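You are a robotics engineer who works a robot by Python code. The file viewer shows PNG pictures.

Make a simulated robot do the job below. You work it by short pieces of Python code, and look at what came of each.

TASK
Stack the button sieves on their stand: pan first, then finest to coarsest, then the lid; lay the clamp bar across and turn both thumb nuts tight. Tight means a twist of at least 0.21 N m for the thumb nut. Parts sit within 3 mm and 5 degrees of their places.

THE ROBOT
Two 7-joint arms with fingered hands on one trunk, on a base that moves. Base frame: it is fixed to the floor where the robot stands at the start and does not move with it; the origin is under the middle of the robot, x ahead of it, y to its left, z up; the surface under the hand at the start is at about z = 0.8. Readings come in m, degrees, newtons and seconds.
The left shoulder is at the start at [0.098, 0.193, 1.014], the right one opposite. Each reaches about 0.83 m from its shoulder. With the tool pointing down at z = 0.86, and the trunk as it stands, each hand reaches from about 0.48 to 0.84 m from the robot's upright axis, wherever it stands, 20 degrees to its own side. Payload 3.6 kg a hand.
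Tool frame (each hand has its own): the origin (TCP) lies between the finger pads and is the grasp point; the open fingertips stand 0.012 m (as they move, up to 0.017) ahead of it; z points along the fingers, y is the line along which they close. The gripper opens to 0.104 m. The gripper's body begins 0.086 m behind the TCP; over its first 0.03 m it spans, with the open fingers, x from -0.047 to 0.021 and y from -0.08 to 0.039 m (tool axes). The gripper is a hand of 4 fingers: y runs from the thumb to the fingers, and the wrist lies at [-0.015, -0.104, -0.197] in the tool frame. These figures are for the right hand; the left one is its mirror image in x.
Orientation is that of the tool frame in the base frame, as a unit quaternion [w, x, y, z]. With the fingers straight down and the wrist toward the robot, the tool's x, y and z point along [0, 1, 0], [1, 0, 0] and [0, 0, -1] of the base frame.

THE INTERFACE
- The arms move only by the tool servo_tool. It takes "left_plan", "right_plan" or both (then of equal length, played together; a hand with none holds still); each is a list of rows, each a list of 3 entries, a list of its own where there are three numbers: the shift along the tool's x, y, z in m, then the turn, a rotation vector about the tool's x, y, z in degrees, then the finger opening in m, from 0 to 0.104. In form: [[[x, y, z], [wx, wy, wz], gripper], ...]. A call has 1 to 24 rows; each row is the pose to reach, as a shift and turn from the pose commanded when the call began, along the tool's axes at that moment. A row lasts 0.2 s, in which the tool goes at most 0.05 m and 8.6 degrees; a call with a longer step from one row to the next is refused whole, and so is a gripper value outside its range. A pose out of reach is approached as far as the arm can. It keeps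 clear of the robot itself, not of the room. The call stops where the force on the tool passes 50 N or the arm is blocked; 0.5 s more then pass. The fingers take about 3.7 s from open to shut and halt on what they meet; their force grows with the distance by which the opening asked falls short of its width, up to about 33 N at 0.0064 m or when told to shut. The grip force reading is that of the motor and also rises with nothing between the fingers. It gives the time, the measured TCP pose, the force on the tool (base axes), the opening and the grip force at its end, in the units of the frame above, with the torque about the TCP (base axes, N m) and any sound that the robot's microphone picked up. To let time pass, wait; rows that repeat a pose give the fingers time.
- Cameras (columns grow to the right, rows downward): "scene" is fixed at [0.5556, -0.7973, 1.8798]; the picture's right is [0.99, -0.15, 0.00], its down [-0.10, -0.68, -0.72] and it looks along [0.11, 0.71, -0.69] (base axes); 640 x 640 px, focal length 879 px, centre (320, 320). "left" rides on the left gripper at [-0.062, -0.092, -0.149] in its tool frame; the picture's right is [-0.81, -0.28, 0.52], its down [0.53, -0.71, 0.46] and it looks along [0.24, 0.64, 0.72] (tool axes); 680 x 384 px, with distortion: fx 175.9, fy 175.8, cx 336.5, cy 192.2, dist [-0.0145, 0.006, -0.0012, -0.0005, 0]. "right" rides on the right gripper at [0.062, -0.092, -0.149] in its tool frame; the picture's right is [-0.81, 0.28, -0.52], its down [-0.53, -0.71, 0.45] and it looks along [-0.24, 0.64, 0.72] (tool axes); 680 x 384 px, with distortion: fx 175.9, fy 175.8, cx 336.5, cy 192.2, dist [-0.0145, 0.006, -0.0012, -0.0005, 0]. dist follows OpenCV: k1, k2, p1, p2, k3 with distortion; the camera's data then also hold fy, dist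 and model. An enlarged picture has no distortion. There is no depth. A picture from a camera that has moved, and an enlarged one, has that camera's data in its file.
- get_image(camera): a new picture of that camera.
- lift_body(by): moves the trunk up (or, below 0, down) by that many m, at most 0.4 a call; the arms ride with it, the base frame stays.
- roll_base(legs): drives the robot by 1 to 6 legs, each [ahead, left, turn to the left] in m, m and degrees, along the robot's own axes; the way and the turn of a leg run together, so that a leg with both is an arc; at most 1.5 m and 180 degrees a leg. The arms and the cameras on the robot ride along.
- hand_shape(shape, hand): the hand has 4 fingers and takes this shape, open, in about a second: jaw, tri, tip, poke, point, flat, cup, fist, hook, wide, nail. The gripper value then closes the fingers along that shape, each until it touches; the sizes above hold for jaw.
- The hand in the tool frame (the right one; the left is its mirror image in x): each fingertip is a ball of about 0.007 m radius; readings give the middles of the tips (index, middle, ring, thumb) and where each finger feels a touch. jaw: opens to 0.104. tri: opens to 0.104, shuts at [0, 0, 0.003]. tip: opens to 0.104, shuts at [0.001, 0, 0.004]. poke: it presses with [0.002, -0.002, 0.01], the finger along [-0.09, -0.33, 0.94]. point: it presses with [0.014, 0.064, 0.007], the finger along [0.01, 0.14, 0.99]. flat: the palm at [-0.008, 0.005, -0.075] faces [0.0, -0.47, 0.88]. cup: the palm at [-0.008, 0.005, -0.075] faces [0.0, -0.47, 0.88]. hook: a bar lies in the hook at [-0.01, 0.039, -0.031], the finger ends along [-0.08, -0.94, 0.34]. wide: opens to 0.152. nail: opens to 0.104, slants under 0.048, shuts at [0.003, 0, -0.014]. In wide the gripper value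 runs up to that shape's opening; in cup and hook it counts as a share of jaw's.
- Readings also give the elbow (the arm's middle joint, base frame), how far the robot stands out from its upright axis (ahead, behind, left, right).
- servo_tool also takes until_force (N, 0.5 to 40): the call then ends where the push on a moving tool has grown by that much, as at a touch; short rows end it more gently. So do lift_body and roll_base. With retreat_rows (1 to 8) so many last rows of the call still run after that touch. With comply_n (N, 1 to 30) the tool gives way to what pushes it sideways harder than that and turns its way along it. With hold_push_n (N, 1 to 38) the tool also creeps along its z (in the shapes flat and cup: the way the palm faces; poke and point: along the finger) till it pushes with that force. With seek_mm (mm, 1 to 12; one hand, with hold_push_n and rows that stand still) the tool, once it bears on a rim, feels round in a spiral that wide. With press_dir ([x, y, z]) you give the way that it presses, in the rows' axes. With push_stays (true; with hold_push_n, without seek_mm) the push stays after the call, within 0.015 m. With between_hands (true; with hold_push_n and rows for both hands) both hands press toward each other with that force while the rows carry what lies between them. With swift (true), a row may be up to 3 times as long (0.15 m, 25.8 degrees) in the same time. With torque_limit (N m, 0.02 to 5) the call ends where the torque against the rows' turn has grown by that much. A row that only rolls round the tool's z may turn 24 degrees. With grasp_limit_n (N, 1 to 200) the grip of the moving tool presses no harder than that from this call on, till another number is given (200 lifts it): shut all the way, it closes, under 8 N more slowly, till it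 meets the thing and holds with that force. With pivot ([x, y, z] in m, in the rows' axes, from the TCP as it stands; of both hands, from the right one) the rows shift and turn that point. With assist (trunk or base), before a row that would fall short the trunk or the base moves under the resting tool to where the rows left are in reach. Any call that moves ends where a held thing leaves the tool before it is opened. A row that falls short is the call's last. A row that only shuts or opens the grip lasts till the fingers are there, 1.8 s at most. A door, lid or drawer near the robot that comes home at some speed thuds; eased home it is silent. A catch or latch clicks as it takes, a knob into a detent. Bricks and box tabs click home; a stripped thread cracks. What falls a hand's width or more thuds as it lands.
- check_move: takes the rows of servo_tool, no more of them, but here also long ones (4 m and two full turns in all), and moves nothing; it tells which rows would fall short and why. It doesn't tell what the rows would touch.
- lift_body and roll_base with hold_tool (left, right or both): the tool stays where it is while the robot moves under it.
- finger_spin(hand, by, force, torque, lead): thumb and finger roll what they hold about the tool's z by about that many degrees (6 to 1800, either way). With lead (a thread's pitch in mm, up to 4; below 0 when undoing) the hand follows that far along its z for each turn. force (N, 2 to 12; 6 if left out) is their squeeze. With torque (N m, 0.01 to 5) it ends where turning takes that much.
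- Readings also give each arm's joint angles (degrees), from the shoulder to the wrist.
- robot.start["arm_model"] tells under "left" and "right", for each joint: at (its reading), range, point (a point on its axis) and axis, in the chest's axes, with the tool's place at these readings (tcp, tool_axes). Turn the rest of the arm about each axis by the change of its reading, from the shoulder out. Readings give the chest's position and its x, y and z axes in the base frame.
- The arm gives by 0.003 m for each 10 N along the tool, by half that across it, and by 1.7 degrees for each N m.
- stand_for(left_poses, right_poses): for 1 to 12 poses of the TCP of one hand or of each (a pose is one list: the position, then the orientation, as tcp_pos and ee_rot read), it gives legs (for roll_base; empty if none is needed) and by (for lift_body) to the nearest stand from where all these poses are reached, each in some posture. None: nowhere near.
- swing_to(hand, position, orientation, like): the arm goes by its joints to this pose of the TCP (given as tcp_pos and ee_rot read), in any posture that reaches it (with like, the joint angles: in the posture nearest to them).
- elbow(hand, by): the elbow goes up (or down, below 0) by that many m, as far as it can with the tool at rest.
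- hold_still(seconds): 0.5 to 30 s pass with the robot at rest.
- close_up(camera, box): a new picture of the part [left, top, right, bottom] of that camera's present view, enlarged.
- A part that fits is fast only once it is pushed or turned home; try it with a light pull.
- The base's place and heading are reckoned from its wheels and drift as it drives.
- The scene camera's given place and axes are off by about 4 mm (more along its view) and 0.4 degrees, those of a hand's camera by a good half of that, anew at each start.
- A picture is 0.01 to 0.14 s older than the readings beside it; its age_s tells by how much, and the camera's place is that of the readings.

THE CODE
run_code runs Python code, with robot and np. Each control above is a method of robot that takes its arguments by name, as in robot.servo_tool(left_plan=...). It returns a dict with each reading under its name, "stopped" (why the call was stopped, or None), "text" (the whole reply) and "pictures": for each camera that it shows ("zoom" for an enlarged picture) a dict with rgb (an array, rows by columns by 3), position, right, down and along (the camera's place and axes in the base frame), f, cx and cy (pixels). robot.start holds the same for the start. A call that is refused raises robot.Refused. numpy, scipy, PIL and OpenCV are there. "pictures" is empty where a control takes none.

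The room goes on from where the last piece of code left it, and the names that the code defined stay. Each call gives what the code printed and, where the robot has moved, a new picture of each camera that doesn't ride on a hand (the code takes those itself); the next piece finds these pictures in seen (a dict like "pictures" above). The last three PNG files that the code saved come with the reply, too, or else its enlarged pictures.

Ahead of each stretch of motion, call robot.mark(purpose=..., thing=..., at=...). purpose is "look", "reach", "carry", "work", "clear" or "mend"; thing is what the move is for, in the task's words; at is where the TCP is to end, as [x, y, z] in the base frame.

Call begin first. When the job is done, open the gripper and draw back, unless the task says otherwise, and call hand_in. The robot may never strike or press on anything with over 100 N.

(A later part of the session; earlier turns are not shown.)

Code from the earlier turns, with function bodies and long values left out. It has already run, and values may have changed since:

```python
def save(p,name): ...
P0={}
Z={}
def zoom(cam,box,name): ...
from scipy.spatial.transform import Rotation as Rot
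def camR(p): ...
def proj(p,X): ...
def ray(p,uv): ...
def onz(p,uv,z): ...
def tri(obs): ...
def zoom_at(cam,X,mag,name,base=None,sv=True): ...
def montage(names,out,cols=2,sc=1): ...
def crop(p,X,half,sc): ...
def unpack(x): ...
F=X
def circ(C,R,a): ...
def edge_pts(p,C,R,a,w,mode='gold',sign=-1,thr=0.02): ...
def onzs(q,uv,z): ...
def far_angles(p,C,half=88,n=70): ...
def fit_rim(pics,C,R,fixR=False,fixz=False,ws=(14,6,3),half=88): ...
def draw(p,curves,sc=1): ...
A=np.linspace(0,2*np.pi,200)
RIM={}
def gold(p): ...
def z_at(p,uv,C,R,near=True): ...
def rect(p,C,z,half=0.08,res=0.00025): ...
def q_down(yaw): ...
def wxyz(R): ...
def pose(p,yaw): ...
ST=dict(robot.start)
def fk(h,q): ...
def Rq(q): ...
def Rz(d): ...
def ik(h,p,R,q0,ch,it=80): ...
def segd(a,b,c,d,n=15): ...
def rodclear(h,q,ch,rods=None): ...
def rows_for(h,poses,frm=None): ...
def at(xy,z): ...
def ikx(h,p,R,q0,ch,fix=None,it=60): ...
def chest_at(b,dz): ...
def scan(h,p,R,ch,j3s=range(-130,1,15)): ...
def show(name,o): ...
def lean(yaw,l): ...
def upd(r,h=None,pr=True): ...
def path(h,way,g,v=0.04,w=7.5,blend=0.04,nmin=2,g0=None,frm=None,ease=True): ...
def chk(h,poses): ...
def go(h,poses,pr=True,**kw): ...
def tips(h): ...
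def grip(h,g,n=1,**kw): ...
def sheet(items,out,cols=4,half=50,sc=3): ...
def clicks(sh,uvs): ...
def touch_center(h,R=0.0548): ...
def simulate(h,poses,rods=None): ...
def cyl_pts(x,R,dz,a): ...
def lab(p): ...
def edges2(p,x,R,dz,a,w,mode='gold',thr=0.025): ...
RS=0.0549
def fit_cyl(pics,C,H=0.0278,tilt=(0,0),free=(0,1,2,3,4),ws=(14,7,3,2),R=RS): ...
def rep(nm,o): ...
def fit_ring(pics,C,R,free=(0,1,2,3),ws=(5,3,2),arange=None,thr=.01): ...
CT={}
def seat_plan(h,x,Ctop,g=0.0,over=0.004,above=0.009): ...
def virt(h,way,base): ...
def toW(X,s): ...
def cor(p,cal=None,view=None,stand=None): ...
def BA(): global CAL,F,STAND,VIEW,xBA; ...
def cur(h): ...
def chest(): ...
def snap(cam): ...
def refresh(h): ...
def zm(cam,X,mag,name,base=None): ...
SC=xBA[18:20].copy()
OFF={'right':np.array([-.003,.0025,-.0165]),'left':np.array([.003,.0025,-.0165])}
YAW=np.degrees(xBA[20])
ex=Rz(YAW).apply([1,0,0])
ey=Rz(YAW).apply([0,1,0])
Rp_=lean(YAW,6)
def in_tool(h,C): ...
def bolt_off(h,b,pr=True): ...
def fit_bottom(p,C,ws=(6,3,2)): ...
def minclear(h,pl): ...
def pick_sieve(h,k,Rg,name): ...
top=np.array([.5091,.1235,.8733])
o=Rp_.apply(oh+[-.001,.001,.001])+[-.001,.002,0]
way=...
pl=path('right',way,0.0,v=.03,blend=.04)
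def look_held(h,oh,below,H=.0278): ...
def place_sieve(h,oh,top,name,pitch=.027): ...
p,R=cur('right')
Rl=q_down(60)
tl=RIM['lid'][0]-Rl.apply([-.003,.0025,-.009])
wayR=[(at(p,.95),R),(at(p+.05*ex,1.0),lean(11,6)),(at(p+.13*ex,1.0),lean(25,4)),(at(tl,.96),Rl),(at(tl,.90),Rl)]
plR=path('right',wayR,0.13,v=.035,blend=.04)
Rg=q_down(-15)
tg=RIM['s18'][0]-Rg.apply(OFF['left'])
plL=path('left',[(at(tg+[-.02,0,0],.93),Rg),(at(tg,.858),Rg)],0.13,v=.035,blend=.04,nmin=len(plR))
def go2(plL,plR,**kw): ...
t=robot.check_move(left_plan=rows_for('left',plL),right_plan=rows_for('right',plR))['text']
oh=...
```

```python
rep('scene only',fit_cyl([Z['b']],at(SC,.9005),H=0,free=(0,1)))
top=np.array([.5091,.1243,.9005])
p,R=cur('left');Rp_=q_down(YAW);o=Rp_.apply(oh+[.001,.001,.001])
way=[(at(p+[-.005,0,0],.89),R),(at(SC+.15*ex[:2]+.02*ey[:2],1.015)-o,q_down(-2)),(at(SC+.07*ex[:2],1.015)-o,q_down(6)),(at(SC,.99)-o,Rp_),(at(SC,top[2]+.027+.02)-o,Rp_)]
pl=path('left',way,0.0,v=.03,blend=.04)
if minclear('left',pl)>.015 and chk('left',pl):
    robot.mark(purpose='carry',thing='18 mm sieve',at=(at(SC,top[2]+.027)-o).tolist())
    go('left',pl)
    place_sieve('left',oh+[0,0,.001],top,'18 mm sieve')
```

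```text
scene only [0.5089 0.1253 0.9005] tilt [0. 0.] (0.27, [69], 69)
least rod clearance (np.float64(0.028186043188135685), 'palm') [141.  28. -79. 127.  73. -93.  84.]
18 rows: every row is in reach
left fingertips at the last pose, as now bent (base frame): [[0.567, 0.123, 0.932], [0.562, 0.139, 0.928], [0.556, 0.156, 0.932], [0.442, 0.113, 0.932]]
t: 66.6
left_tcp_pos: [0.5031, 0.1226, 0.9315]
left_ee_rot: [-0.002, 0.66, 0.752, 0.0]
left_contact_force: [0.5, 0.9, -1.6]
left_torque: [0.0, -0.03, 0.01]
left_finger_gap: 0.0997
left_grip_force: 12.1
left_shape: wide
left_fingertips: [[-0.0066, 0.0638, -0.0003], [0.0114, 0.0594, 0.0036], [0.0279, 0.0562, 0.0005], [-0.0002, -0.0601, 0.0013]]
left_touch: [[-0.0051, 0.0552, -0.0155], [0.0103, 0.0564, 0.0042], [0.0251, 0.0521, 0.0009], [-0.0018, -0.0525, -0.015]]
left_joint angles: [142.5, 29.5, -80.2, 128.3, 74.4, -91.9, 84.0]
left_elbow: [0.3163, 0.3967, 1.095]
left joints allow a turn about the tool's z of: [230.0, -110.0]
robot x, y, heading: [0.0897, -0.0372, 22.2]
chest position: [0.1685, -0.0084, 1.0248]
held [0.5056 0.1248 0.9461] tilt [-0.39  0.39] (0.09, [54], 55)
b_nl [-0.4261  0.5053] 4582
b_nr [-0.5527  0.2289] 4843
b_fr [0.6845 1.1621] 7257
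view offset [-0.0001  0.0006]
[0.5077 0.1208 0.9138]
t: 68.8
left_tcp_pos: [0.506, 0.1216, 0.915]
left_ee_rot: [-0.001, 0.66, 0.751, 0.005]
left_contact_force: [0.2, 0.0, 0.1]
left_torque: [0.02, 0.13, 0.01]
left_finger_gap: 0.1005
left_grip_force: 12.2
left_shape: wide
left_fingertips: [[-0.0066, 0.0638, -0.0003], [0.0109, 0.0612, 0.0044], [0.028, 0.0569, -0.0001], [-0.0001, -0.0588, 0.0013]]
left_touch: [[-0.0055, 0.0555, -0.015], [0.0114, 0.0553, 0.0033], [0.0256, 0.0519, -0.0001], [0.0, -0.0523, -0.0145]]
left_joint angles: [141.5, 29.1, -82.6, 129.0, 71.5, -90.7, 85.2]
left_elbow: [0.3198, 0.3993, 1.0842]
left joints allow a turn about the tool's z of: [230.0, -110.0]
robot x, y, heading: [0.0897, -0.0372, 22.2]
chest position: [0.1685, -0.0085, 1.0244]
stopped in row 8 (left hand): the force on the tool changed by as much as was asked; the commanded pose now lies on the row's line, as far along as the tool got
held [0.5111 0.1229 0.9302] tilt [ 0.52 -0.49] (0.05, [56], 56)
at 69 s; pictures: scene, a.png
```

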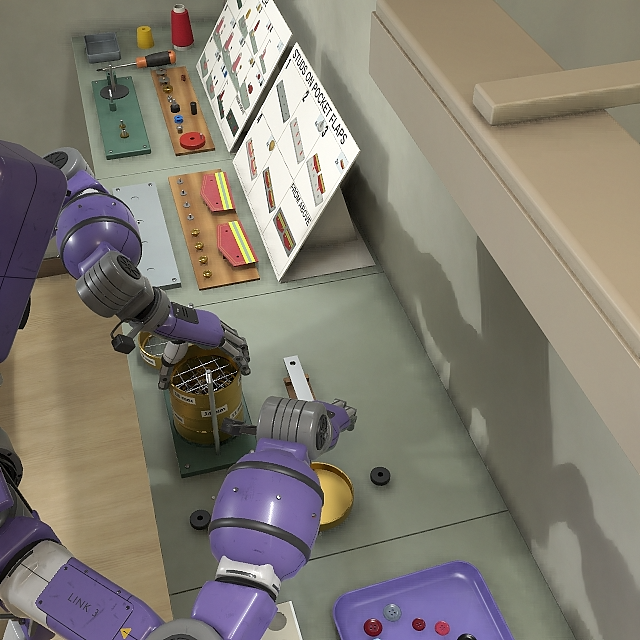

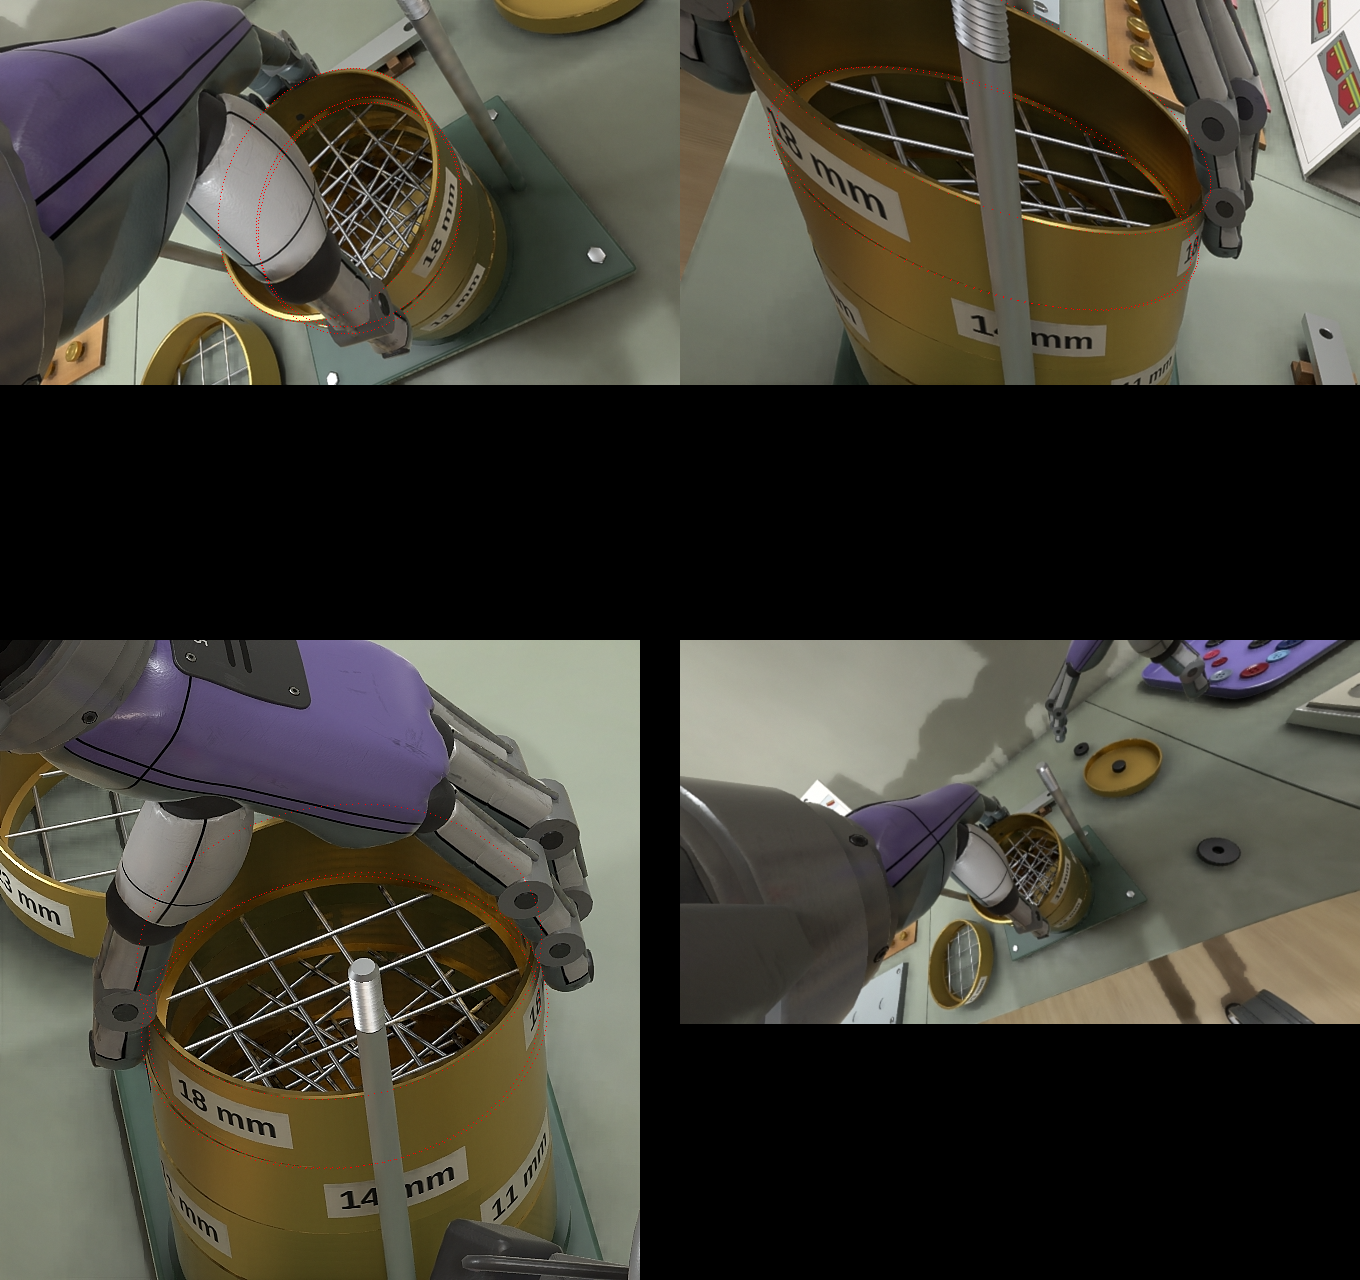

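```python
refresh('left');p,R=cur('left');Rg=q_down(-18);tg=RIM['s22'][0]-Rg.apply(OFF['left'])
way=[(at(p,1.045),R),(at(tg+[0,-.012,0],1.045),Rg),(at(tg,.95),Rg),(at(tg,.858),Rg)]
pl=path('left',way,0.13,v=.035,blend=.04)
def tipclear(h,pl,T=None):
    T=np.array(ST[h+'_fingertips']) if T is None else T
    return min(segd(p_+R_.apply(t),p_+R_.apply(t*[1,.8,0]+[0,0,-.06]),at(r,.8),r)-.012 for p_,R_,g in pl for t in T for r in(F['rodL'],F['rodR']))
print(tipclear('left',pl))
if minclear('left',pl)>.02 and chk('left',pl):
    robot.mark(purpose='clear',thing='18 mm sieve',at=way[0][0].tolist())
    upd(robot.servo_tool(left_plan=[[[0,0,0],[0,0,0],.13]]),pr=False)
    robot.mark(purpose='reach',thing='23 mm sieve',at=tg.tolist())
    go('left',pl)
    s=zm('scene',at(SC,.90),4.5,'b');rr=zm('right',at(SC,.91),2.3,'tmp');montage([s['rgb'],rr['rgb']],'b.png');rep('s18 on stack',fit_cyl([s,rr],at(SC,.929),H=0));rep('s18 on stack',fit_cyl([s,rr],at(SC,.929),H=0,free=(0,1,2)))
    oh=pick_sieve('left','s22',Rg,'23 mm sieve')
```

```text
0.050222697508605085
least rod clearance (np.float64(0.02823814511489037), 'palm') [119.  73. -71. 132.  83. -65.  21.]
16 rows: every row is in reach
left fingertips at the last pose, as now bent (base frame): [[0.508, 0.273, 0.857], [0.511, 0.29, 0.853], [0.513, 0.307, 0.857], [0.394, 0.316, 0.856]]
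t: 74.2
left_tcp_pos: [0.4497, 0.2942, 0.8573]
left_ee_rot: [0.001, 0.806, 0.592, 0.0]
left_contact_force: [0.3, 0.3, -1.0]
left_torque: [0.05, -0.04, -0.02]
left_finger_gap: 0.1316
left_grip_force: 0.0
left_shape: wide
left_fingertips: [[-0.0062, 0.0728, -0.0062], [0.011, 0.0718, -0.0042], [0.0282, 0.0732, -0.0077], [-0.0003, -0.0729, -0.0052]]
left_joint angles: [117.8, 72.8, -70.0, 132.2, 82.2, -65.1, 21.8]
left_elbow: [0.1117, 0.4914, 1.0043]
left joints allow a turn about the tool's z of: [200.0, -150.0]
robot x, y, heading: [0.0897, -0.0372, 22.2]
chest position: [0.1676, -0.009, 1.0247]
s18 on stack [0.5102 0.123  0.9296] tilt [ 0.18 -0.46] (0.17, [85, 49], 132)
s18 on stack [0.5105 0.1228 0.9299] tilt [0. 0.] (0.23, [84, 49], 125)
s22 [0.4551 0.2984 0.833 ] tilt [0. 0.] (0.01, [52, 48], 105)
[0.6, -0.2, 0.2] None
t: 77.3
left_tcp_pos: [0.45, 0.2983, 0.8182]
left_ee_rot: [0.002, 0.809, 0.588, 0.002]
left_contact_force: [-0.5, -0.4, 1.8]
left_mean force: [0.05, 0.03, 0.97]
left_torque: [-0.03, -0.02, 0.01]
left_finger_gap: 0.1106
left_grip_force: 12.2
left_shape: wide
left_fingertips: [[-0.0058, 0.0625, 0.0011], [0.0109, 0.0616, 0.0044], [0.0288, 0.0561, -0.0002], [-0.0011, -0.0586, 0.0008]]
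left_touch: [[-0.0063, 0.0556, -0.0153], [0.0117, 0.0561, 0.0039], [0.0261, 0.0507, 0.0002], [-0.0021, -0.0527, -0.015]]
left_joint angles: [112.0, 74.0, -72.5, 132.5, 76.5, -59.5, 20.7]
left_elbow: [0.1054, 0.4881, 0.9913]
left joints allow a turn about the tool's z of: [200.0, -130.0]
robot x, y, heading: [0.0897, -0.0372, 22.2]
chest position: [0.1674, -0.009, 1.0247]
held [0.4535 0.298  0.8332] tilt [ 0.24 -0.59] (0.13, [64, 29], 94)
in tool [ 0.0025  0.0021 -0.014 ] [0.0022 0.0018 0.0547]
at 77 s; pictures: scene, b.png, a.png
```

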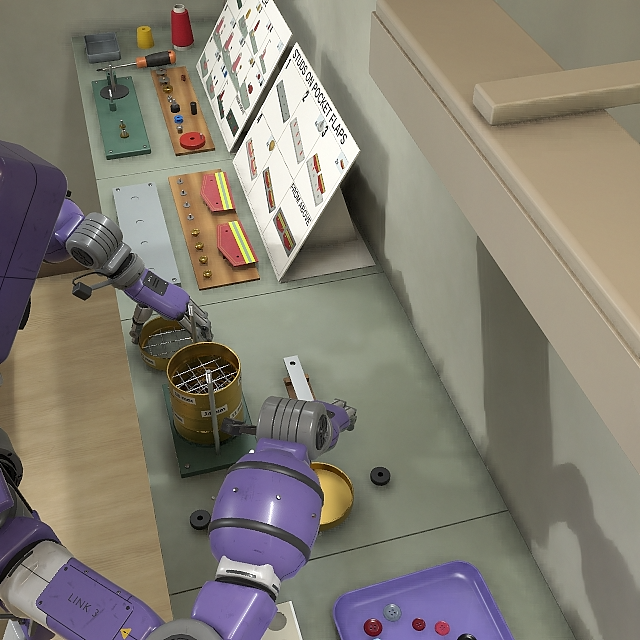

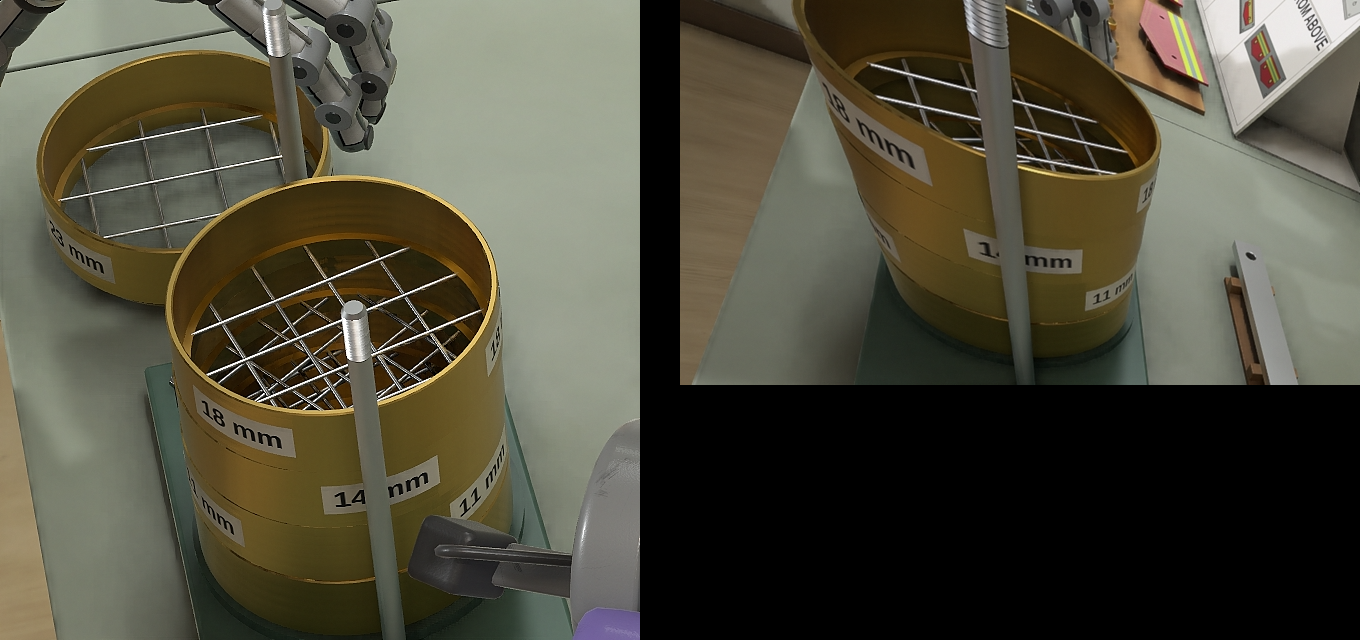

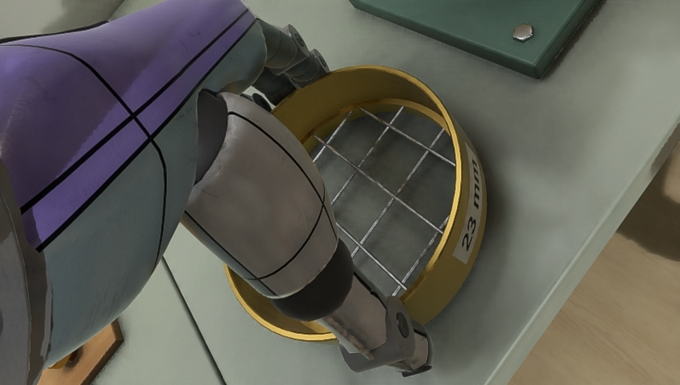

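```python
top=np.array([.5104,.1229,.9299])
p,R=cur('left');o=Rp_.apply(oh+[.001,.001,0])+[-.002,0,0]
way=[(at(p,.93),R),(at(p+[.01,-.005,0],1.05),q_down(-8)),(at(at(SC,0)-o,1.05),Rp_),(at(SC,top[2]+.028+.02)-o,Rp_)]
pl=path('left',way,0.0,v=.03,blend=.035)
def partclear(pl,oh,H=.034):
    m=1
    for (p0_,R0_,_),(p1_,R1_,_) in zip(pl[:-1],pl[1:]):
        for s_ in np.linspace(0,1,5):
            c=(p0_+R0_.apply(oh))*(1-s_)+(p1_+R1_.apply(oh))*s_
            for r_ in(F['rodL'],F['rodR']): m=min(m,np.hypot(max(0,np.linalg.norm(c[:2]-r_[:2])-.059),max(0,c[2]-H-r_[2])))
    print('part clearance',m);return m
if partclear(pl,oh)>.009 and minclear('left',pl)>.015 and chk('left',pl):
    robot.mark(purpose='carry',thing='23 mm sieve',at=(at(SC,top[2]+.028)-o).tolist())
    go('left',pl)
    place_sieve('left',oh,top,'23 mm sieve',pitch=.028)
```

```text
part clearance 0.011561025236537417
least rod clearance (np.float64(0.040163576945562954), 'palm') [144.  28. -76. 124.  78. -95.  81.]
19 rows: every row is in reach
left fingertips at the last pose, as now bent (base frame): [[0.572, 0.124, 0.961], [0.568, 0.141, 0.957], [0.561, 0.157, 0.961], [0.45, 0.113, 0.96]]
t: 81.6
left_tcp_pos: [0.5076, 0.1212, 0.9604]
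left_ee_rot: [-0.002, 0.66, 0.751, -0.001]
left_contact_force: [0.3, 0.9, -1.5]
left_torque: [0.03, -0.04, -0.02]
left_finger_gap: 0.1084
left_grip_force: 12.3
left_shape: wide
left_fingertips: [[-0.0058, 0.0615, -0.0001], [0.0108, 0.0606, 0.0039], [0.0288, 0.0561, -0.0002], [0.0001, -0.061, 0.0003]]
left_touch: [[-0.0057, 0.0545, -0.0132], [0.0113, 0.0548, 0.0038], [0.0267, 0.0512, -0.0008], [-0.0006, -0.0524, -0.0144]]
left_joint angles: [144.0, 28.6, -76.6, 124.6, 77.8, -94.0, 80.9]
left_elbow: [0.3178, 0.3907, 1.103]
left joints allow a turn about the tool's z of: [220.0, -120.0]
robot x, y, heading: [0.0897, -0.0372, 22.2]
chest position: [0.1681, -0.0081, 1.0251]
held [0.5118 0.1251 0.9727] tilt [1.4  1.61] (0.1, [61], 60)
b_nl [1.2295 1.1344] 4491
b_nr [0.5865 1.488 ] 4813
view offset [0.0009 0.0013]
[0.5101 0.1208 0.9453]
t: 84.2
left_tcp_pos: [0.5085, 0.1206, 0.9439]
left_ee_rot: [0.017, 0.659, 0.752, 0.0]
left_contact_force: [0.7, -0.2, 1.8]
left_torque: [-0.11, -0.16, 0.03]
left_finger_gap: 0.0986
left_grip_force: 11.8
left_shape: wide
left_fingertips: [[-0.0072, 0.0633, -0.0002], [0.0108, 0.0606, 0.0039], [0.0282, 0.0564, 0.0004], [0.0003, -0.0614, 0.0012]]
left_touch: [[-0.0057, 0.0548, -0.0123], [0.0107, 0.0559, 0.0033], [0.0261, 0.0512, 0.0015], [0.0005, -0.0529, -0.0144]]
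left_joint angles: [141.7, 29.7, -77.4, 127.6, 74.1, -92.4, 83.2]
left_elbow: [0.3147, 0.397, 1.0929]
left joints allow a turn about the tool's z of: [230.0, -110.0]
robot x, y, heading: [0.0897, -0.0372, 22.2]
chest position: [0.168, -0.008, 1.0251]
stopped in row 9 (left hand): the force on the tool changed by as much as was asked; the commanded pose now lies on the row's line, as far along as the tool got
held [0.5108 0.1237 0.9583] tilt [0.2  0.15] (0.09, [57], 56)
at 84 s; pictures: scene, a.png
```

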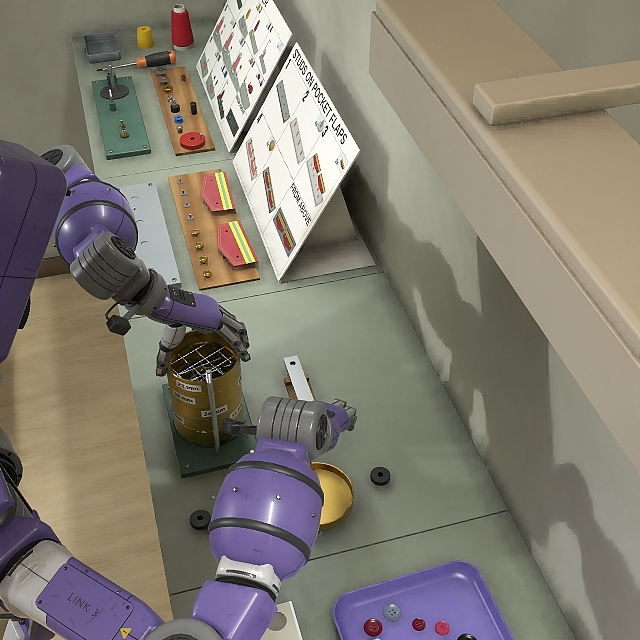

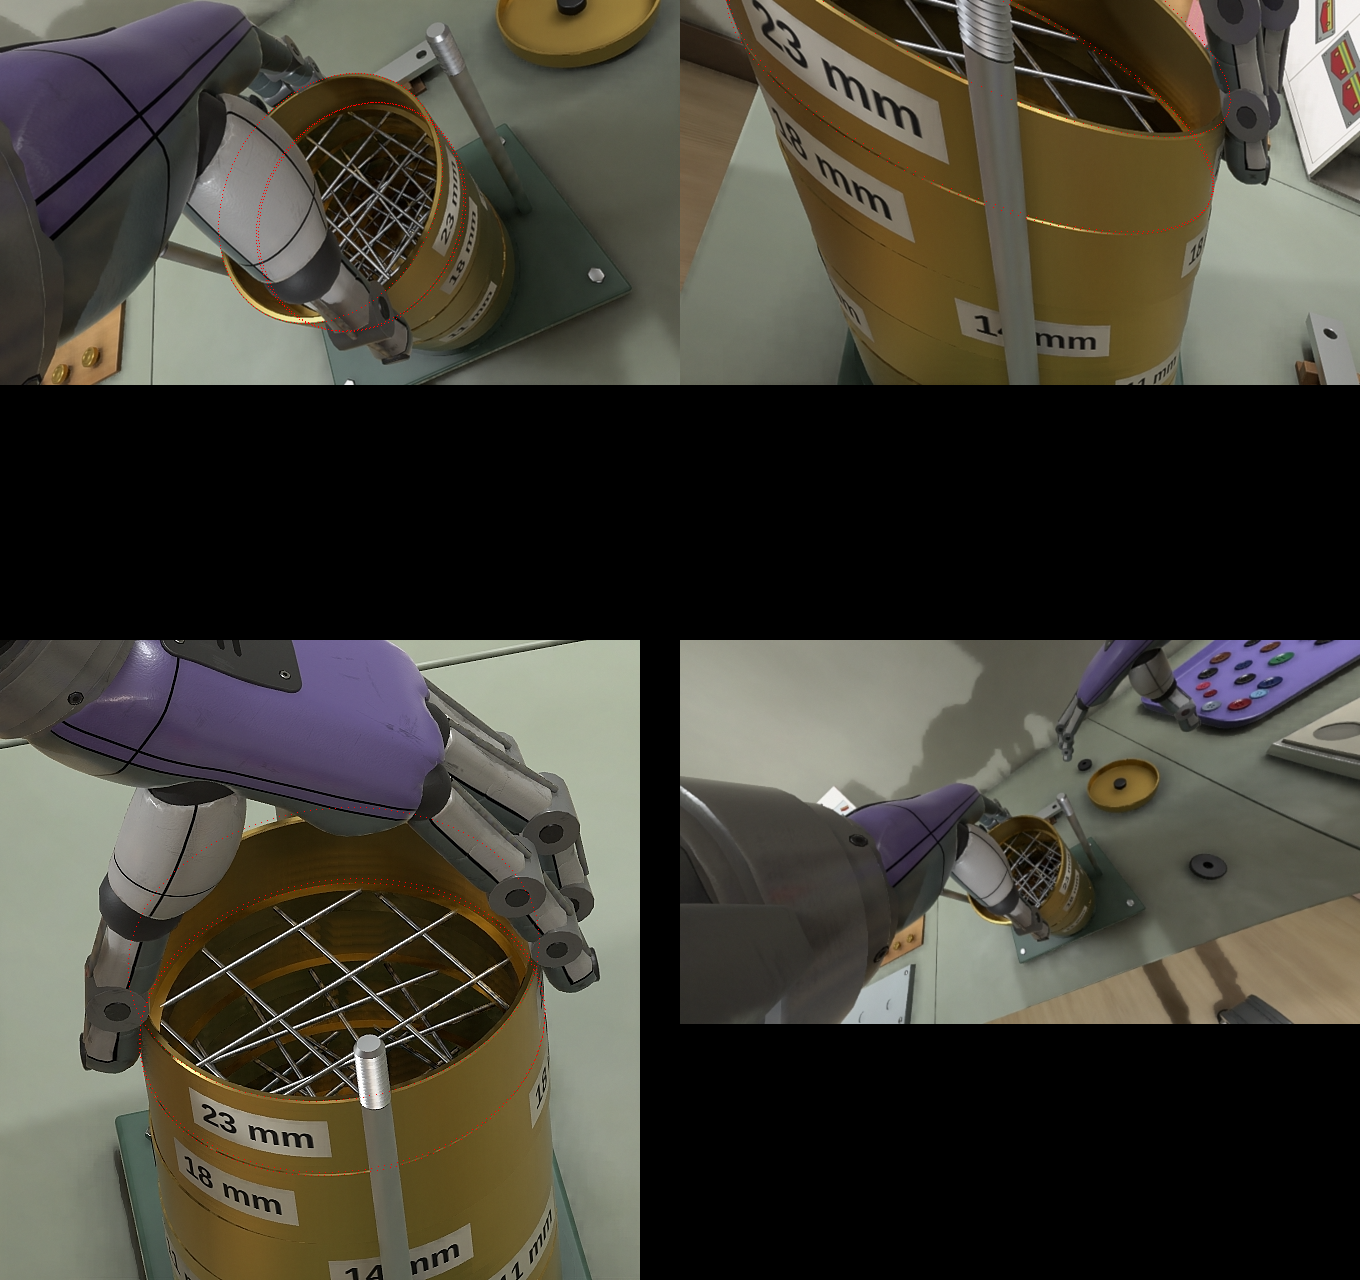

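```python
def uvz(X): d=np.array(X)-at(SC,0); return np.array([d@ex,d@ey,X[2]])
q=cor(Z['bar']);zb=F['holeR'][2]
for nm,uv in(('nearR',(356,565)),('farR',(444,545)),('nearL',(194,104))): print(nm,uvz(onz(q,uv,zb)))
c=onz(q,(356,565),zb);d=ray(q,(358,583));t=(c[1]-q['position'][1])/d[1];print('bar underside',q['position'][2]+t*d[2])
for nm,uv,z in(('lug near R top',(285,457),.8215),('lug near R top2',(291,483),.8215),('lug far R',(426,428),.8215),('lug near L',(204,222),.8215),('lug near L2',(211,247),.8215),('base corner',(303,535),.804),('base corner',(195,224),.804)): print(nm,uvz(onz(q,uv,z)))
print('hole r',np.linalg.norm(onz(q,(403,509),zb)-onz(q,(365,509),zb))/2)
def obst(X):
    X=np.atleast_2d(X);o=[]
    for c,r_,top_ in((SC,.055,.9745),(F['rodL'],.004,.9956),(F['rodR'],.004,.9956)):
        o.append(np.hypot(np.maximum(0,np.linalg.norm(X[:,:2]-c[:2],axis=1)-r_),np.maximum(0,X[:,2]-top_)))
    return np.min(o)
def rodclear(h,q,ch,rods=None):
    cp,cR=ch; t,R,P,Ax=fk(h,q); P=cp+P@cR.T; Ax=Ax@cR.T; t=cp+cR@t; R=cR@R; sg=1 if h=='right' else -1
    f=(P[4]-P[5]);f/=np.linalg.norm(f); T=lambda x,y,z:t+R@np.array([sg*x,y,z])
    caps={'upper':(P[1],P[3],.055),'fore':(P[3],P[4],.055),'bulb':(P[5]+f*.088,P[5]+f*.128,.065),'wrist':(P[5]-.015*Ax[5],P[5]+.015*Ax[5],.041),'flange':(P[6],T(-.015,-.058,-.136),.035),'cam':(T(.062,-.092,-.149),T(.065,-.10,-.158),.02),'palm':(T(-.013,-.04,-.11),T(-.012,.02,-.075),.034)}
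    s=np.linspace(0,1,9)[:,None]
    return min((round(obst(a+(b-a)*s)-rad,4),k) for k,(a,b,rad) in caps.items())
def ori(yaw,l=0,pit=0): return q_down(yaw)*Rot.from_euler('x',pit,degrees=True)*Rot.from_euler('y',-l,degrees=True)
print('wrist with pitch 10',ori(0,0,10).apply([0,-.104,-.197]))
BC=(F['holeL']+F['holeR'])/2;ch=chest()
for h,sg in(('right',1),('left',-1)):
    for pit in(0,7,12):
        for l,v0 in((0,.011),(10,.011),(20,.011)):
            show('%s p%d l%d'%(h,pit,l),scan(h,at(BC+sg*v0*ey,.822),ori(YAW,sg*l,pit),ch,range(-145,-80,15)))
def camat(h,p,R): M=(R*CT[h][1]).as_matrix().T; return dict(P0[h],position=p+R.apply(CT[h][0]),right=M[0],down=M[1],along=M[2])
for p_,y_ in(([.58,.33,1.0],-70),([.55,.35,1.0],-50),([.53,.36,1.0],-40)):
    c_=camat('left',np.array(p_),q_down(y_));print(p_,y_,c_['position'],proj(c_,[F['rodL']+[0,0,.03],F['rodR']+[0,0,.03],BC]).round().tolist())
```

```text
nearR [ 0.1422 -0.088   0.8233]
farR [ 0.1665 -0.0879  0.8233]
nearL [0.1426 0.0881 0.8233]
bar underside 0.8156569991281153
lug near R top [ 0.1341 -0.0456  0.8215]
lug near R top2 [ 0.1333 -0.0548  0.8215]
lug far R [ 0.1736 -0.0461  0.8215]
lug near L [0.1343 0.0441 0.8215]
lug near L2 [0.1339 0.0343 0.8215]
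base corner [ 0.1353 -0.0591  0.804 ]
base corner [0.1353 0.0599 0.804 ]
hole r 0.005073098065159021
wrist with pitch 10 [-0.0682  0.      0.2121]
   right p0 l0 -145:z1.20/c-6/j6 -43| -130:z1.16/c-6/j6 -59| -115:z1.11/c-6/j6 -72| -100:z1.05/c-6/j6 -83| -85:z1.00/c-12/j6 -93| [ 148.   20. -115.  100.   68.  -72.  100.]
   right p0 l10 -145:z1.20/c-5/j6 -50| -130:z1.16/c-5/j6 -66| -115:z1.11/c-5/j6 -79| -100:z1.05/c-6/j6 -91| -85:z1.00/c-21/j6 -101| [ 147.   13. -115.   93.   71.  -80.   93.]
   right p0 l20 -145:z1.18/c-6/j6 -59| -130:z1.15/c-6/j6 -74| -115:z1.10/c-6/j6 -87| -100:z1.05/c-14/j6 -98| -85:z0.99/c-33/j6 -108| [ 146.    7. -115.   87.   73.  -87.   87.]
   right p7 l0 -145:z1.20/c8/j6 -42| -130:z1.16/c8/j6 -57| -115:z1.11/c8/j6 -70| -100:z1.06/c8/j6 -81| -85:z1.01/c6/j6 -91| [ 148.   19. -115.   94.   78.  -70.   92.]
   right p7 l10 -145:z1.19/c9/j6 -51| -130:z1.16/c9/j6 -65| -115:z1.11/c9/j6 -77| -100:z1.06/c8/j6 -89| -85:z1.01/c-6/j6 -99| [ 148.   13. -115.   88.   80.  -78.   86.]
   right p7 l20 -145:z1.18/c12/j6 -60| -130:z1.14/c12/j6 -73| -115:z1.10/c11/j6 -85| -100:z1.05/c-3/j6 -96| -85:z1.00/c-19/j6 -106| [ 146.    7. -115.   81.   80.  -85.   79.]
   right p12 l0 -145:z1.19/c20/j6 -44| -130:z1.15/c20/j6 -57| -115:z1.11/c20/j6 -69| -100:z1.06/c20/j6 -80| -85:z1.01/c20/j6 -90| [ 148.   19. -115.   89.   85.  -70.   86.]
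   right p12 l10 -145:z1.18/c22/j6 -52| -130:z1.15/c22/j6 -65| -115:z1.11/c22/j6 -77| -100:z1.06/c17/j6 -88| -85:z1.01/c4/j6 -98| [ 147.   12. -115.   83.   86.  -77.   80.]
   right p12 l20 -145:z1.17/c27/j6 -61| -130:z1.14/c27/j6 -73| -115:z1.10/c17/j6 -85| -100:z1.06/c4/j6 -95| -85:z1.01/c-9/j6 -105| [ 146.    6. -115.   76.   85.  -85.   73.]
   left p0 l0 -145:z1.20/c-6/j6 -26| -130:z1.16/c-6/j6 -41| -115:z1.11/c-10/j6 -55| -100:z1.06/c-27/j6 -67| -85:z1.00/c-45/j6 -77| [ 148.   14. -115.   95.   71.  -55.   78.]
   left p0 l10 -145:z1.20/c-5/j6 -33| -130:z1.16/c-5/j6 -49| -115:z1.11/c-5/j6 -63| -100:z1.06/c-25/j6 -75| -85:z1.00/c-50/j6 -86| [ 148.    8. -115.   92.   70.  -64.   75.]
   left p0 l20 -145:z1.19/c-6/j6 -41| -130:z1.16/c-6/j6 -57| -115:z1.11/c-5/j6 -72| -100:z1.05/c-25/j6 -84| -85:z0.99/c-49/j6 -94| [ 148.    2. -115.   89.   69.  -72.   72.]
   left p7 l0 -145:z1.19/c9/j6 -29| -130:z1.16/c8/j6 -43| -115:z1.11/c1/j6 -56| -100:z1.06/c-13/j6 -68| -85:z1.01/c-28/j6 -78| [ 148.   11. -115.   88.   83.  -56.   67.]
   left p7 l10 -145:z1.19/c10/j6 -36| -130:z1.16/c9/j6 -50| -115:z1.11/c8/j6 -64| -100:z1.06/c-13/j6 -76| -85:z1.01/c-38/j6 -86| [ 148.    6. -115.   85.   81.  -64.   65.]
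   left p7 l20 -145:z1.19/c14/j6 -44| -130:z1.16/c14/j6 -58| -115:z1.11/c13/j6 -71| -100:z1.06/c-13/j6 -83| -85:z1.00/c-35/j6 -94| [ 148.    0. -115.   82.   78.  -72.   63.]
   left p12 l0 -145:z1.19/c23/j6 -34| -130:z1.15/c22/j6 -46| -115:z1.11/c10/j6 -58| -100:z1.06/c-3/j6 -69| -85:z1.01/c-19/j6 -80| [ 148.    9. -115.   82.   92.  -58.   60.]
   left p12 l10 -145:z1.18/c25/j6 -41| -130:z1.15/c24/j6 -53| -115:z1.11/c14/j6 -65| -100:z1.06/c-6/j6 -77| -85:z1.01/c-28/j6 -87| [ 148.    4. -115.   79.   88.  -66.   58.]
   left p12 l20 -145:z1.18/c30/j6 -47| -130:z1.15/c29/j6 -60| -115:z1.11/c17/j6 -72| -100:z1.06/c-4/j6 -84| -85:z1.01/c-23/j6 -94| [ 147.   -1. -115.   76.   84.  -73.   56.]
[0.58, 0.33, 1.0] -70 [0.4906 0.3956 1.1487] [[388.0, 93.0], [364.0, 50.0], [346.0, 184.0]]
[0.55, 0.35, 1.0] -50 [0.4435 0.381  1.1487] [[408.0, 87.0], [411.0, 22.0], [362.0, 163.0]]
[0.53, 0.36, 1.0] -40 [0.4198 0.3721 1.1487] [[416.0, 83.0], [438.0, 6.0], [372.0, 153.0]]
at 84 s; pictures: none, as the robot has not moved
```

```python
br=refresh('right');refresh('left');p,R=cur('left')
o=fit_cyl([zm('right',RIM['lid'][0],2.5,'a1',br)],RIM['lid'][0],H=.0158,free=(0,1,2));rep('lid',o)
wl=np.array([.56,.375,1.0])
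plL=path('left',[(at(p,1.045),R),(np.array([.535,.27,1.045]),q_down(-35)),(wl,q_down(-65))],0.13,v=.035,blend=.04)
tl=RIM['lid'][0]-Rl.apply([-.003,.002,-.0085])
plR=path('right',[(at(tl,.845),Rl)],0.13,nmin=len(plL))
t=robot.check_move(left_plan=rows_for('left',plL),right_plan=rows_for('right',plR))['text'];print(t,tipclear('left',plL))
if minclear('right',plR+[(tl,Rl,0)])>.02 and minclear('left',plL)>.02 and 'short' not in t:
    robot.mark(purpose='clear',thing='23 mm sieve',at=wl.tolist())
    upd(robot.servo_tool(left_plan=[[[0,0,0],[0,0,0],.13]]),pr=False)
    go2(plL,plR)
    s=zm('scene',at(SC,.91),4.2,'b');ll=zm('left',at(SC,.92),2.5,'tmp');montage([s['rgb'],ll['rgb']],'b.png');rep('s23 on stack',fit_cyl([s,ll],at(SC,.958),H=0));rep('s23 on stack',fit_cyl([s,ll],at(SC,.958),H=0,free=(0,1,2)))
    br=refresh('right');o=fit_cyl([zm('right',RIM['lid'][0],2.5,'a1',br)],RIM['lid'][0],H=.0158,free=(0,1,2));rep('lid',o)
    if np.linalg.norm(o[0][:3]-RIM['lid'][0])<.003 and o[3]>60:
        tl=at((o[0][:3]+RIM['lid'][0])/2,.8216)-Rl.apply([-.003,.002,-.0085])
        robot.mark(purpose='reach',thing='lid',at=tl.tolist())
        go('right',path('right',[(tl,Rl)],.13,v=.016),pr=False);print(ST['right_contact_force'])
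        grip('right',0.0,grasp_limit_n=12)
        br=refresh('right');o=fit_cyl([zm('right',RIM['lid'][0]+[0,0,-.015],2.5,'a1',br)],RIM['lid'][0],H=.0158);rep('held lid',o);oh=in_tool('right',o[0][:3]);print(oh)
    save(Z['a1'],'a.png')
```

```text
lid [ 0.6562 -0.0474  0.8217] tilt [0. 0.] (0.01, [84, 58], 138)
every row is in reach
left fingertips at the last pose, as now bent (base frame): [[0.578, 0.316, 0.999], [0.593, 0.327, 0.995], [0.607, 0.337, 0.998], [0.533, 0.432, 0.999]]
right fingertips at the last pose, as now bent (base frame): [[0.68, 0.019, 0.85], [0.696, 0.012, 0.849], [0.71, 0.004, 0.853], [0.614, -0.109, 0.851]] 0.051504608218871276
least rod clearance (np.float64(0.1279), 'cam') [126.  72. -89. 118.  84. -53.  10.]
least rod clearance (np.float64(0.0277), 'palm') [ 132.   39.  -59.   62.  111. -103.  -53.]
t: 89.1
left_tcp_pos: [0.5559, 0.3773, 1.0013]
left_ee_rot: [0.003, 0.976, 0.22, 0.003]
left_contact_force: [-0.5, 0.0, 0.0]
left_torque: [-0.03, 0.0, -0.02]
left_finger_gap: 0.1314
left_grip_force: 0.1
left_shape: wide
left_fingertips: [[-0.0061, 0.072, -0.0052], [0.0104, 0.0728, -0.0033], [0.0288, 0.0722, -0.007], [-0.0001, -0.0734, -0.0073]]
left_joint angles: [131.8, 39.5, -57.3, 62.1, 110.1, -103.4, -53.2]
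left_elbow: [0.2766, 0.438, 1.0503]
right_tcp_pos: [0.6523, -0.0459, 0.8463]
right_ee_rot: [-0.002, 0.255, 0.967, -0.001]
right_contact_force: [0.0, -0.1, -0.9]
right_torque: [0.03, 0.0, 0.03]
right_finger_gap: 0.1293
right_grip_force: 0.0
right_shape: wide
right_fingertips: [[0.0054, 0.0707, -0.0048], [-0.0113, 0.0717, -0.0043], [-0.0273, 0.0711, -0.0077], [-0.0004, -0.0731, -0.0061]]
right_joint angles: [128.5, 71.4, -85.6, 117.3, 87.8, -58.3, 8.9]
right_elbow: [0.4807, -0.401, 1.018]
left joints allow a turn about the tool's z of: [20.0, -210.0]
right joints allow a turn about the tool's z of: [170.0, -180.0]
trunk travel left (down, up): [-0.241, 0.295]
robot x, y, heading: [0.0897, -0.0372, 22.2]
stands out: [0.647, 0.293, 0.449, 0.546]
chest position: [0.1683, -0.0102, 1.0242]
chest axes: [[0.7378, 0.2983, -0.6056], [-0.3748, 0.9271, 0.0], [0.5615, 0.227, 0.7958]]
s23 on stack [0.5107 0.1225 0.9574] tilt [0.83 0.38] (0.22, [110, 86], 164)
s23 on stack [0.5105 0.1234 0.9571] tilt [0. 0.] (0.27, [107, 80], 158)
lid [ 0.656  -0.0467  0.8218] tilt [0. 0.] (0.05, [55, 45], 104)
[0.0, -0.4, -0.7]
t: 92.1
right_tcp_pos: [0.6501, -0.0468, 0.813]
right_ee_rot: [0.004, 0.26, 0.966, 0.0]
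right_contact_force: [-1.0, 0.1, 0.8]
right_mean force: [-0.13, -0.12, 0.5]
right_torque: [0.09, -0.04, -0.01]
right_finger_gap: 0.11
right_grip_force: 12.1
right_shape: wide
right_fingertips: [[0.006, 0.063, 0.0007], [-0.0101, 0.0608, 0.0028], [-0.0267, 0.0567, -0.0006], [0.002, -0.0593, 0.0015]]
right_touch: [[0.0082, 0.0557, -0.0092], [-0.0105, 0.0559, 0.0031], [-0.0255, 0.0519, 0.0008], [0.0012, -0.0535, -0.0072]]
right_joint angles: [124.3, 72.1, -87.1, 118.6, 82.6, -53.9, 10.7]
right_elbow: [0.4798, -0.4045, 1.0083]
right joints allow a turn about the tool's z of: [150.0, -180.0]
robot x, y, heading: [0.0897, -0.0372, 22.2]
chest position: [0.1681, -0.0102, 1.0242]
held lid [ 0.6544 -0.0493  0.8205] tilt [ 0.16 -0.21] (0.19, [70, 34], 101)
[-0.0025  0.0011 -0.008 ]
at 92 s; pictures: scene, b.png, a.png
```

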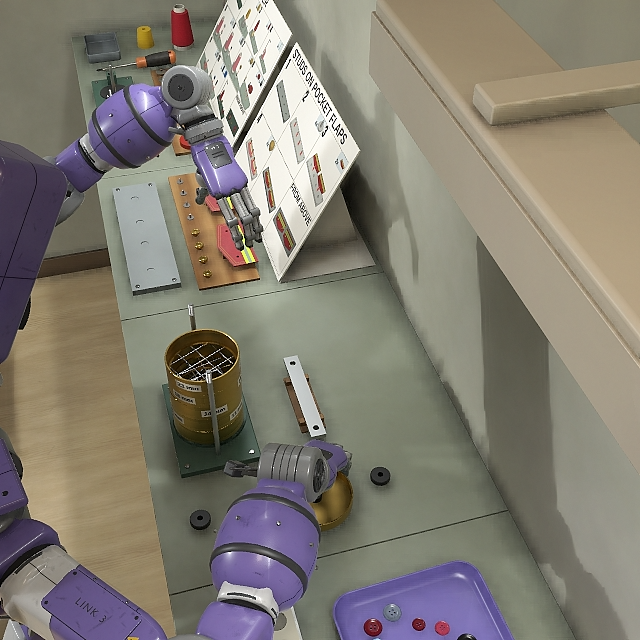

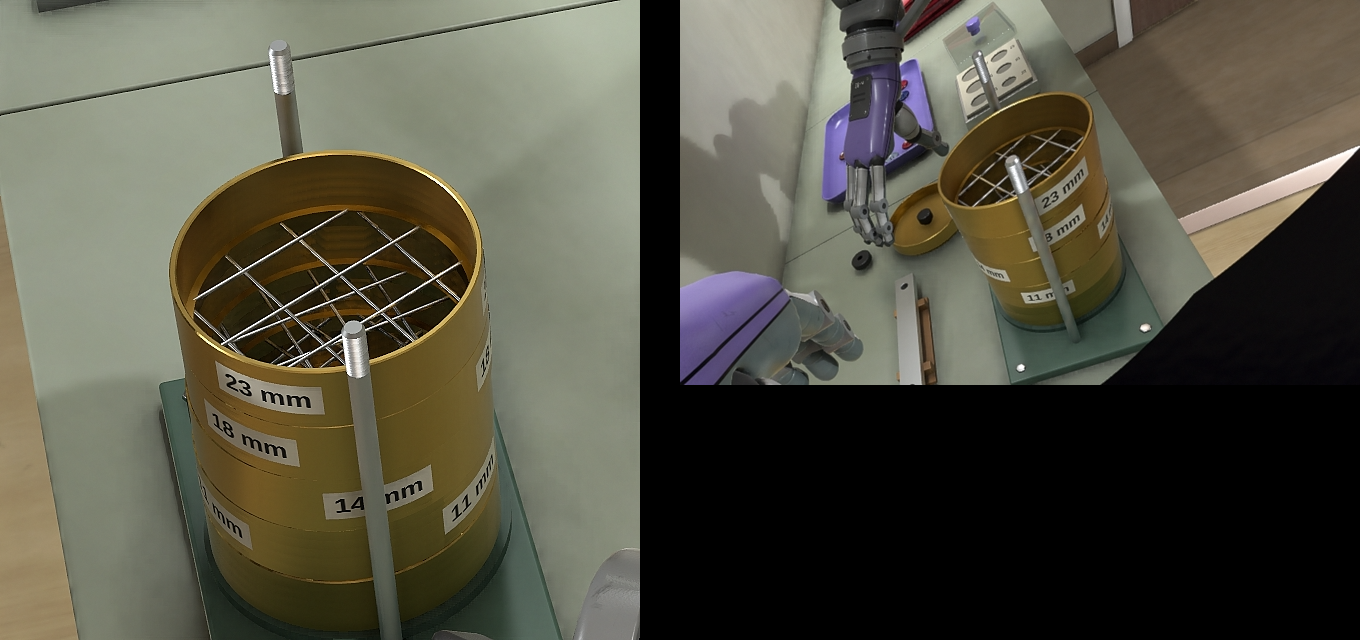

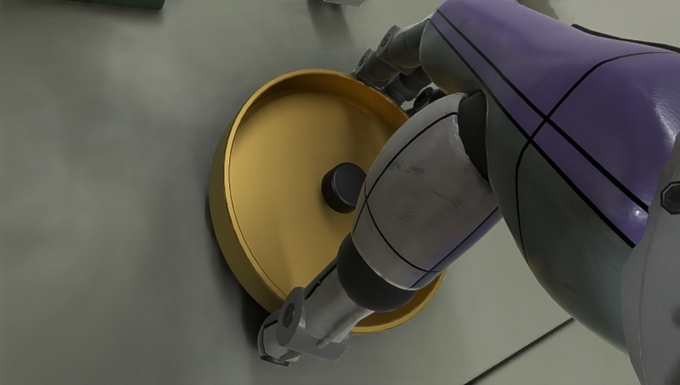

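```python
top=np.array([.5105,.1231,.9575])
p,R=cur('right');Rp_=q_down(25);o=Rp_.apply(oh+[-.001,.001,0])+[-.002,0,0]
way=[(at(p,.91),R),(at(p+[-.025,.025,0],1.042),q_down(48)),(at(at(SC,0)-o,1.042),Rp_),(at(SC,top[2]+.016+.02)-o,Rp_)]
pl=path('right',way,0.0,v=.03,blend=.035)
def look_held(h,oh,below,H=.0278):
    b=refresh(h);p,R=cur(h);Ch=p+R.apply(oh);oth='left' if h=='right' else 'right'
    ps=[zm(h,Ch+[0,0,-.02],2.3,'a1',b),zm(oth,Ch+[0,0,-.01],6,'a2'),zm('scene',Ch+[0,0,-.02],5.5,'a3')]
    o=fit_cyl(ps[:1],Ch,H=0);rep('held',o);x=o[0]
    montage([draw(q,[cyl_pts(x,RS,0,A),circ(below,RS,A)]) for q in ps]+[b['rgb']],'a.png')
    return o,ps,b
if partclear(pl,oh,.022)>.009 and minclear('right',pl)>.015 and chk('right',pl):
    robot.mark(purpose='carry',thing='lid',at=(at(SC,top[2]+.016)-o).tolist())
    go('right',pl)
    place_sieve('right',oh,top,'lid',pitch=.016)
```

```text
part clearance 0.01243032937426762
least rod clearance (np.float64(0.052), 'palm') [157.  27. -84. 121.  85. -93.  91.]
18 rows: every row is in reach
right fingertips at the last pose, as now bent (base frame): [[0.56, 0.16, 0.984], [0.566, 0.144, 0.982], [0.569, 0.128, 0.985], [0.453, 0.104, 0.984]]
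t: 96.2
right_tcp_pos: [0.5058, 0.1269, 0.9838]
right_ee_rot: [0.002, 0.534, 0.846, 0.001]
right_contact_force: [0.5, 0.4, -1.7]
right_torque: [0.0, 0.0, 0.01]
right_finger_gap: 0.0992
right_grip_force: 12.3
right_shape: wide
right_fingertips: [[0.0059, 0.0612, 0.0013], [-0.0111, 0.06, 0.0028], [-0.0281, 0.0566, 0.0006], [-0.0002, -0.0606, 0.0009]]
right_touch: [[0.0061, 0.0555, -0.0075], [-0.011, 0.0555, 0.0046], [-0.0261, 0.0512, 0.0004], [0.0003, -0.0539, -0.0075]]
right_joint angles: [154.0, 27.1, -82.0, 122.2, 83.7, -95.7, 91.2]
right_elbow: [0.5382, -0.1927, 1.1473]
right joints allow a turn about the tool's z of: [100.0, -210.0]
robot x, y, heading: [0.0897, -0.0372, 22.2]
chest position: [0.1685, -0.0085, 1.0254]
held [0.5091 0.1231 0.9904] tilt [-1.52 -0.45] (0.08, [65], 66)
b_nl [-0.1653  0.2043] 4550
b_nr [-0.6753  0.6039] 4818
view offset [-0.0004  0.0004]
[0.5084 0.1265 0.9666]
t: 98.6
right_tcp_pos: [0.5076, 0.1292, 0.9661]
right_ee_rot: [-0.01, 0.534, 0.845, 0.007]
right_contact_force: [0.7, -0.5, 0.5]
right_torque: [-0.06, 0.07, -0.02]
right_finger_gap: 0.0999
right_grip_force: 11.9
right_shape: wide
right_fingertips: [[0.0059, 0.0612, 0.0013], [-0.011, 0.0605, 0.004], [-0.0265, 0.0561, 0.0006], [-0.0001, -0.0601, 0.0014]]
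right_touch: [[0.007, 0.0554, -0.007], [-0.0107, 0.0564, 0.004], [-0.0259, 0.0518, 0.0008], [0.0009, -0.053, -0.008]]
right_joint angles: [152.3, 28.0, -83.8, 124.2, 81.3, -93.2, 93.2]
right_elbow: [0.5423, -0.1958, 1.1394]
right joints allow a turn about the tool's z of: [100.0, -230.0]
robot x, y, heading: [0.0897, -0.0372, 22.2]
chest position: [0.1684, -0.0086, 1.0255]
stopped in row 8 (right hand): the force on the tool changed by as much as was asked; the commanded pose now lies on the row's line, as far along as the tool got
held [0.5106 0.1266 0.973 ] tilt [0.36 0.2 ] (0.04, [62], 65)
at 99 s; pictures: scene, a.png
```

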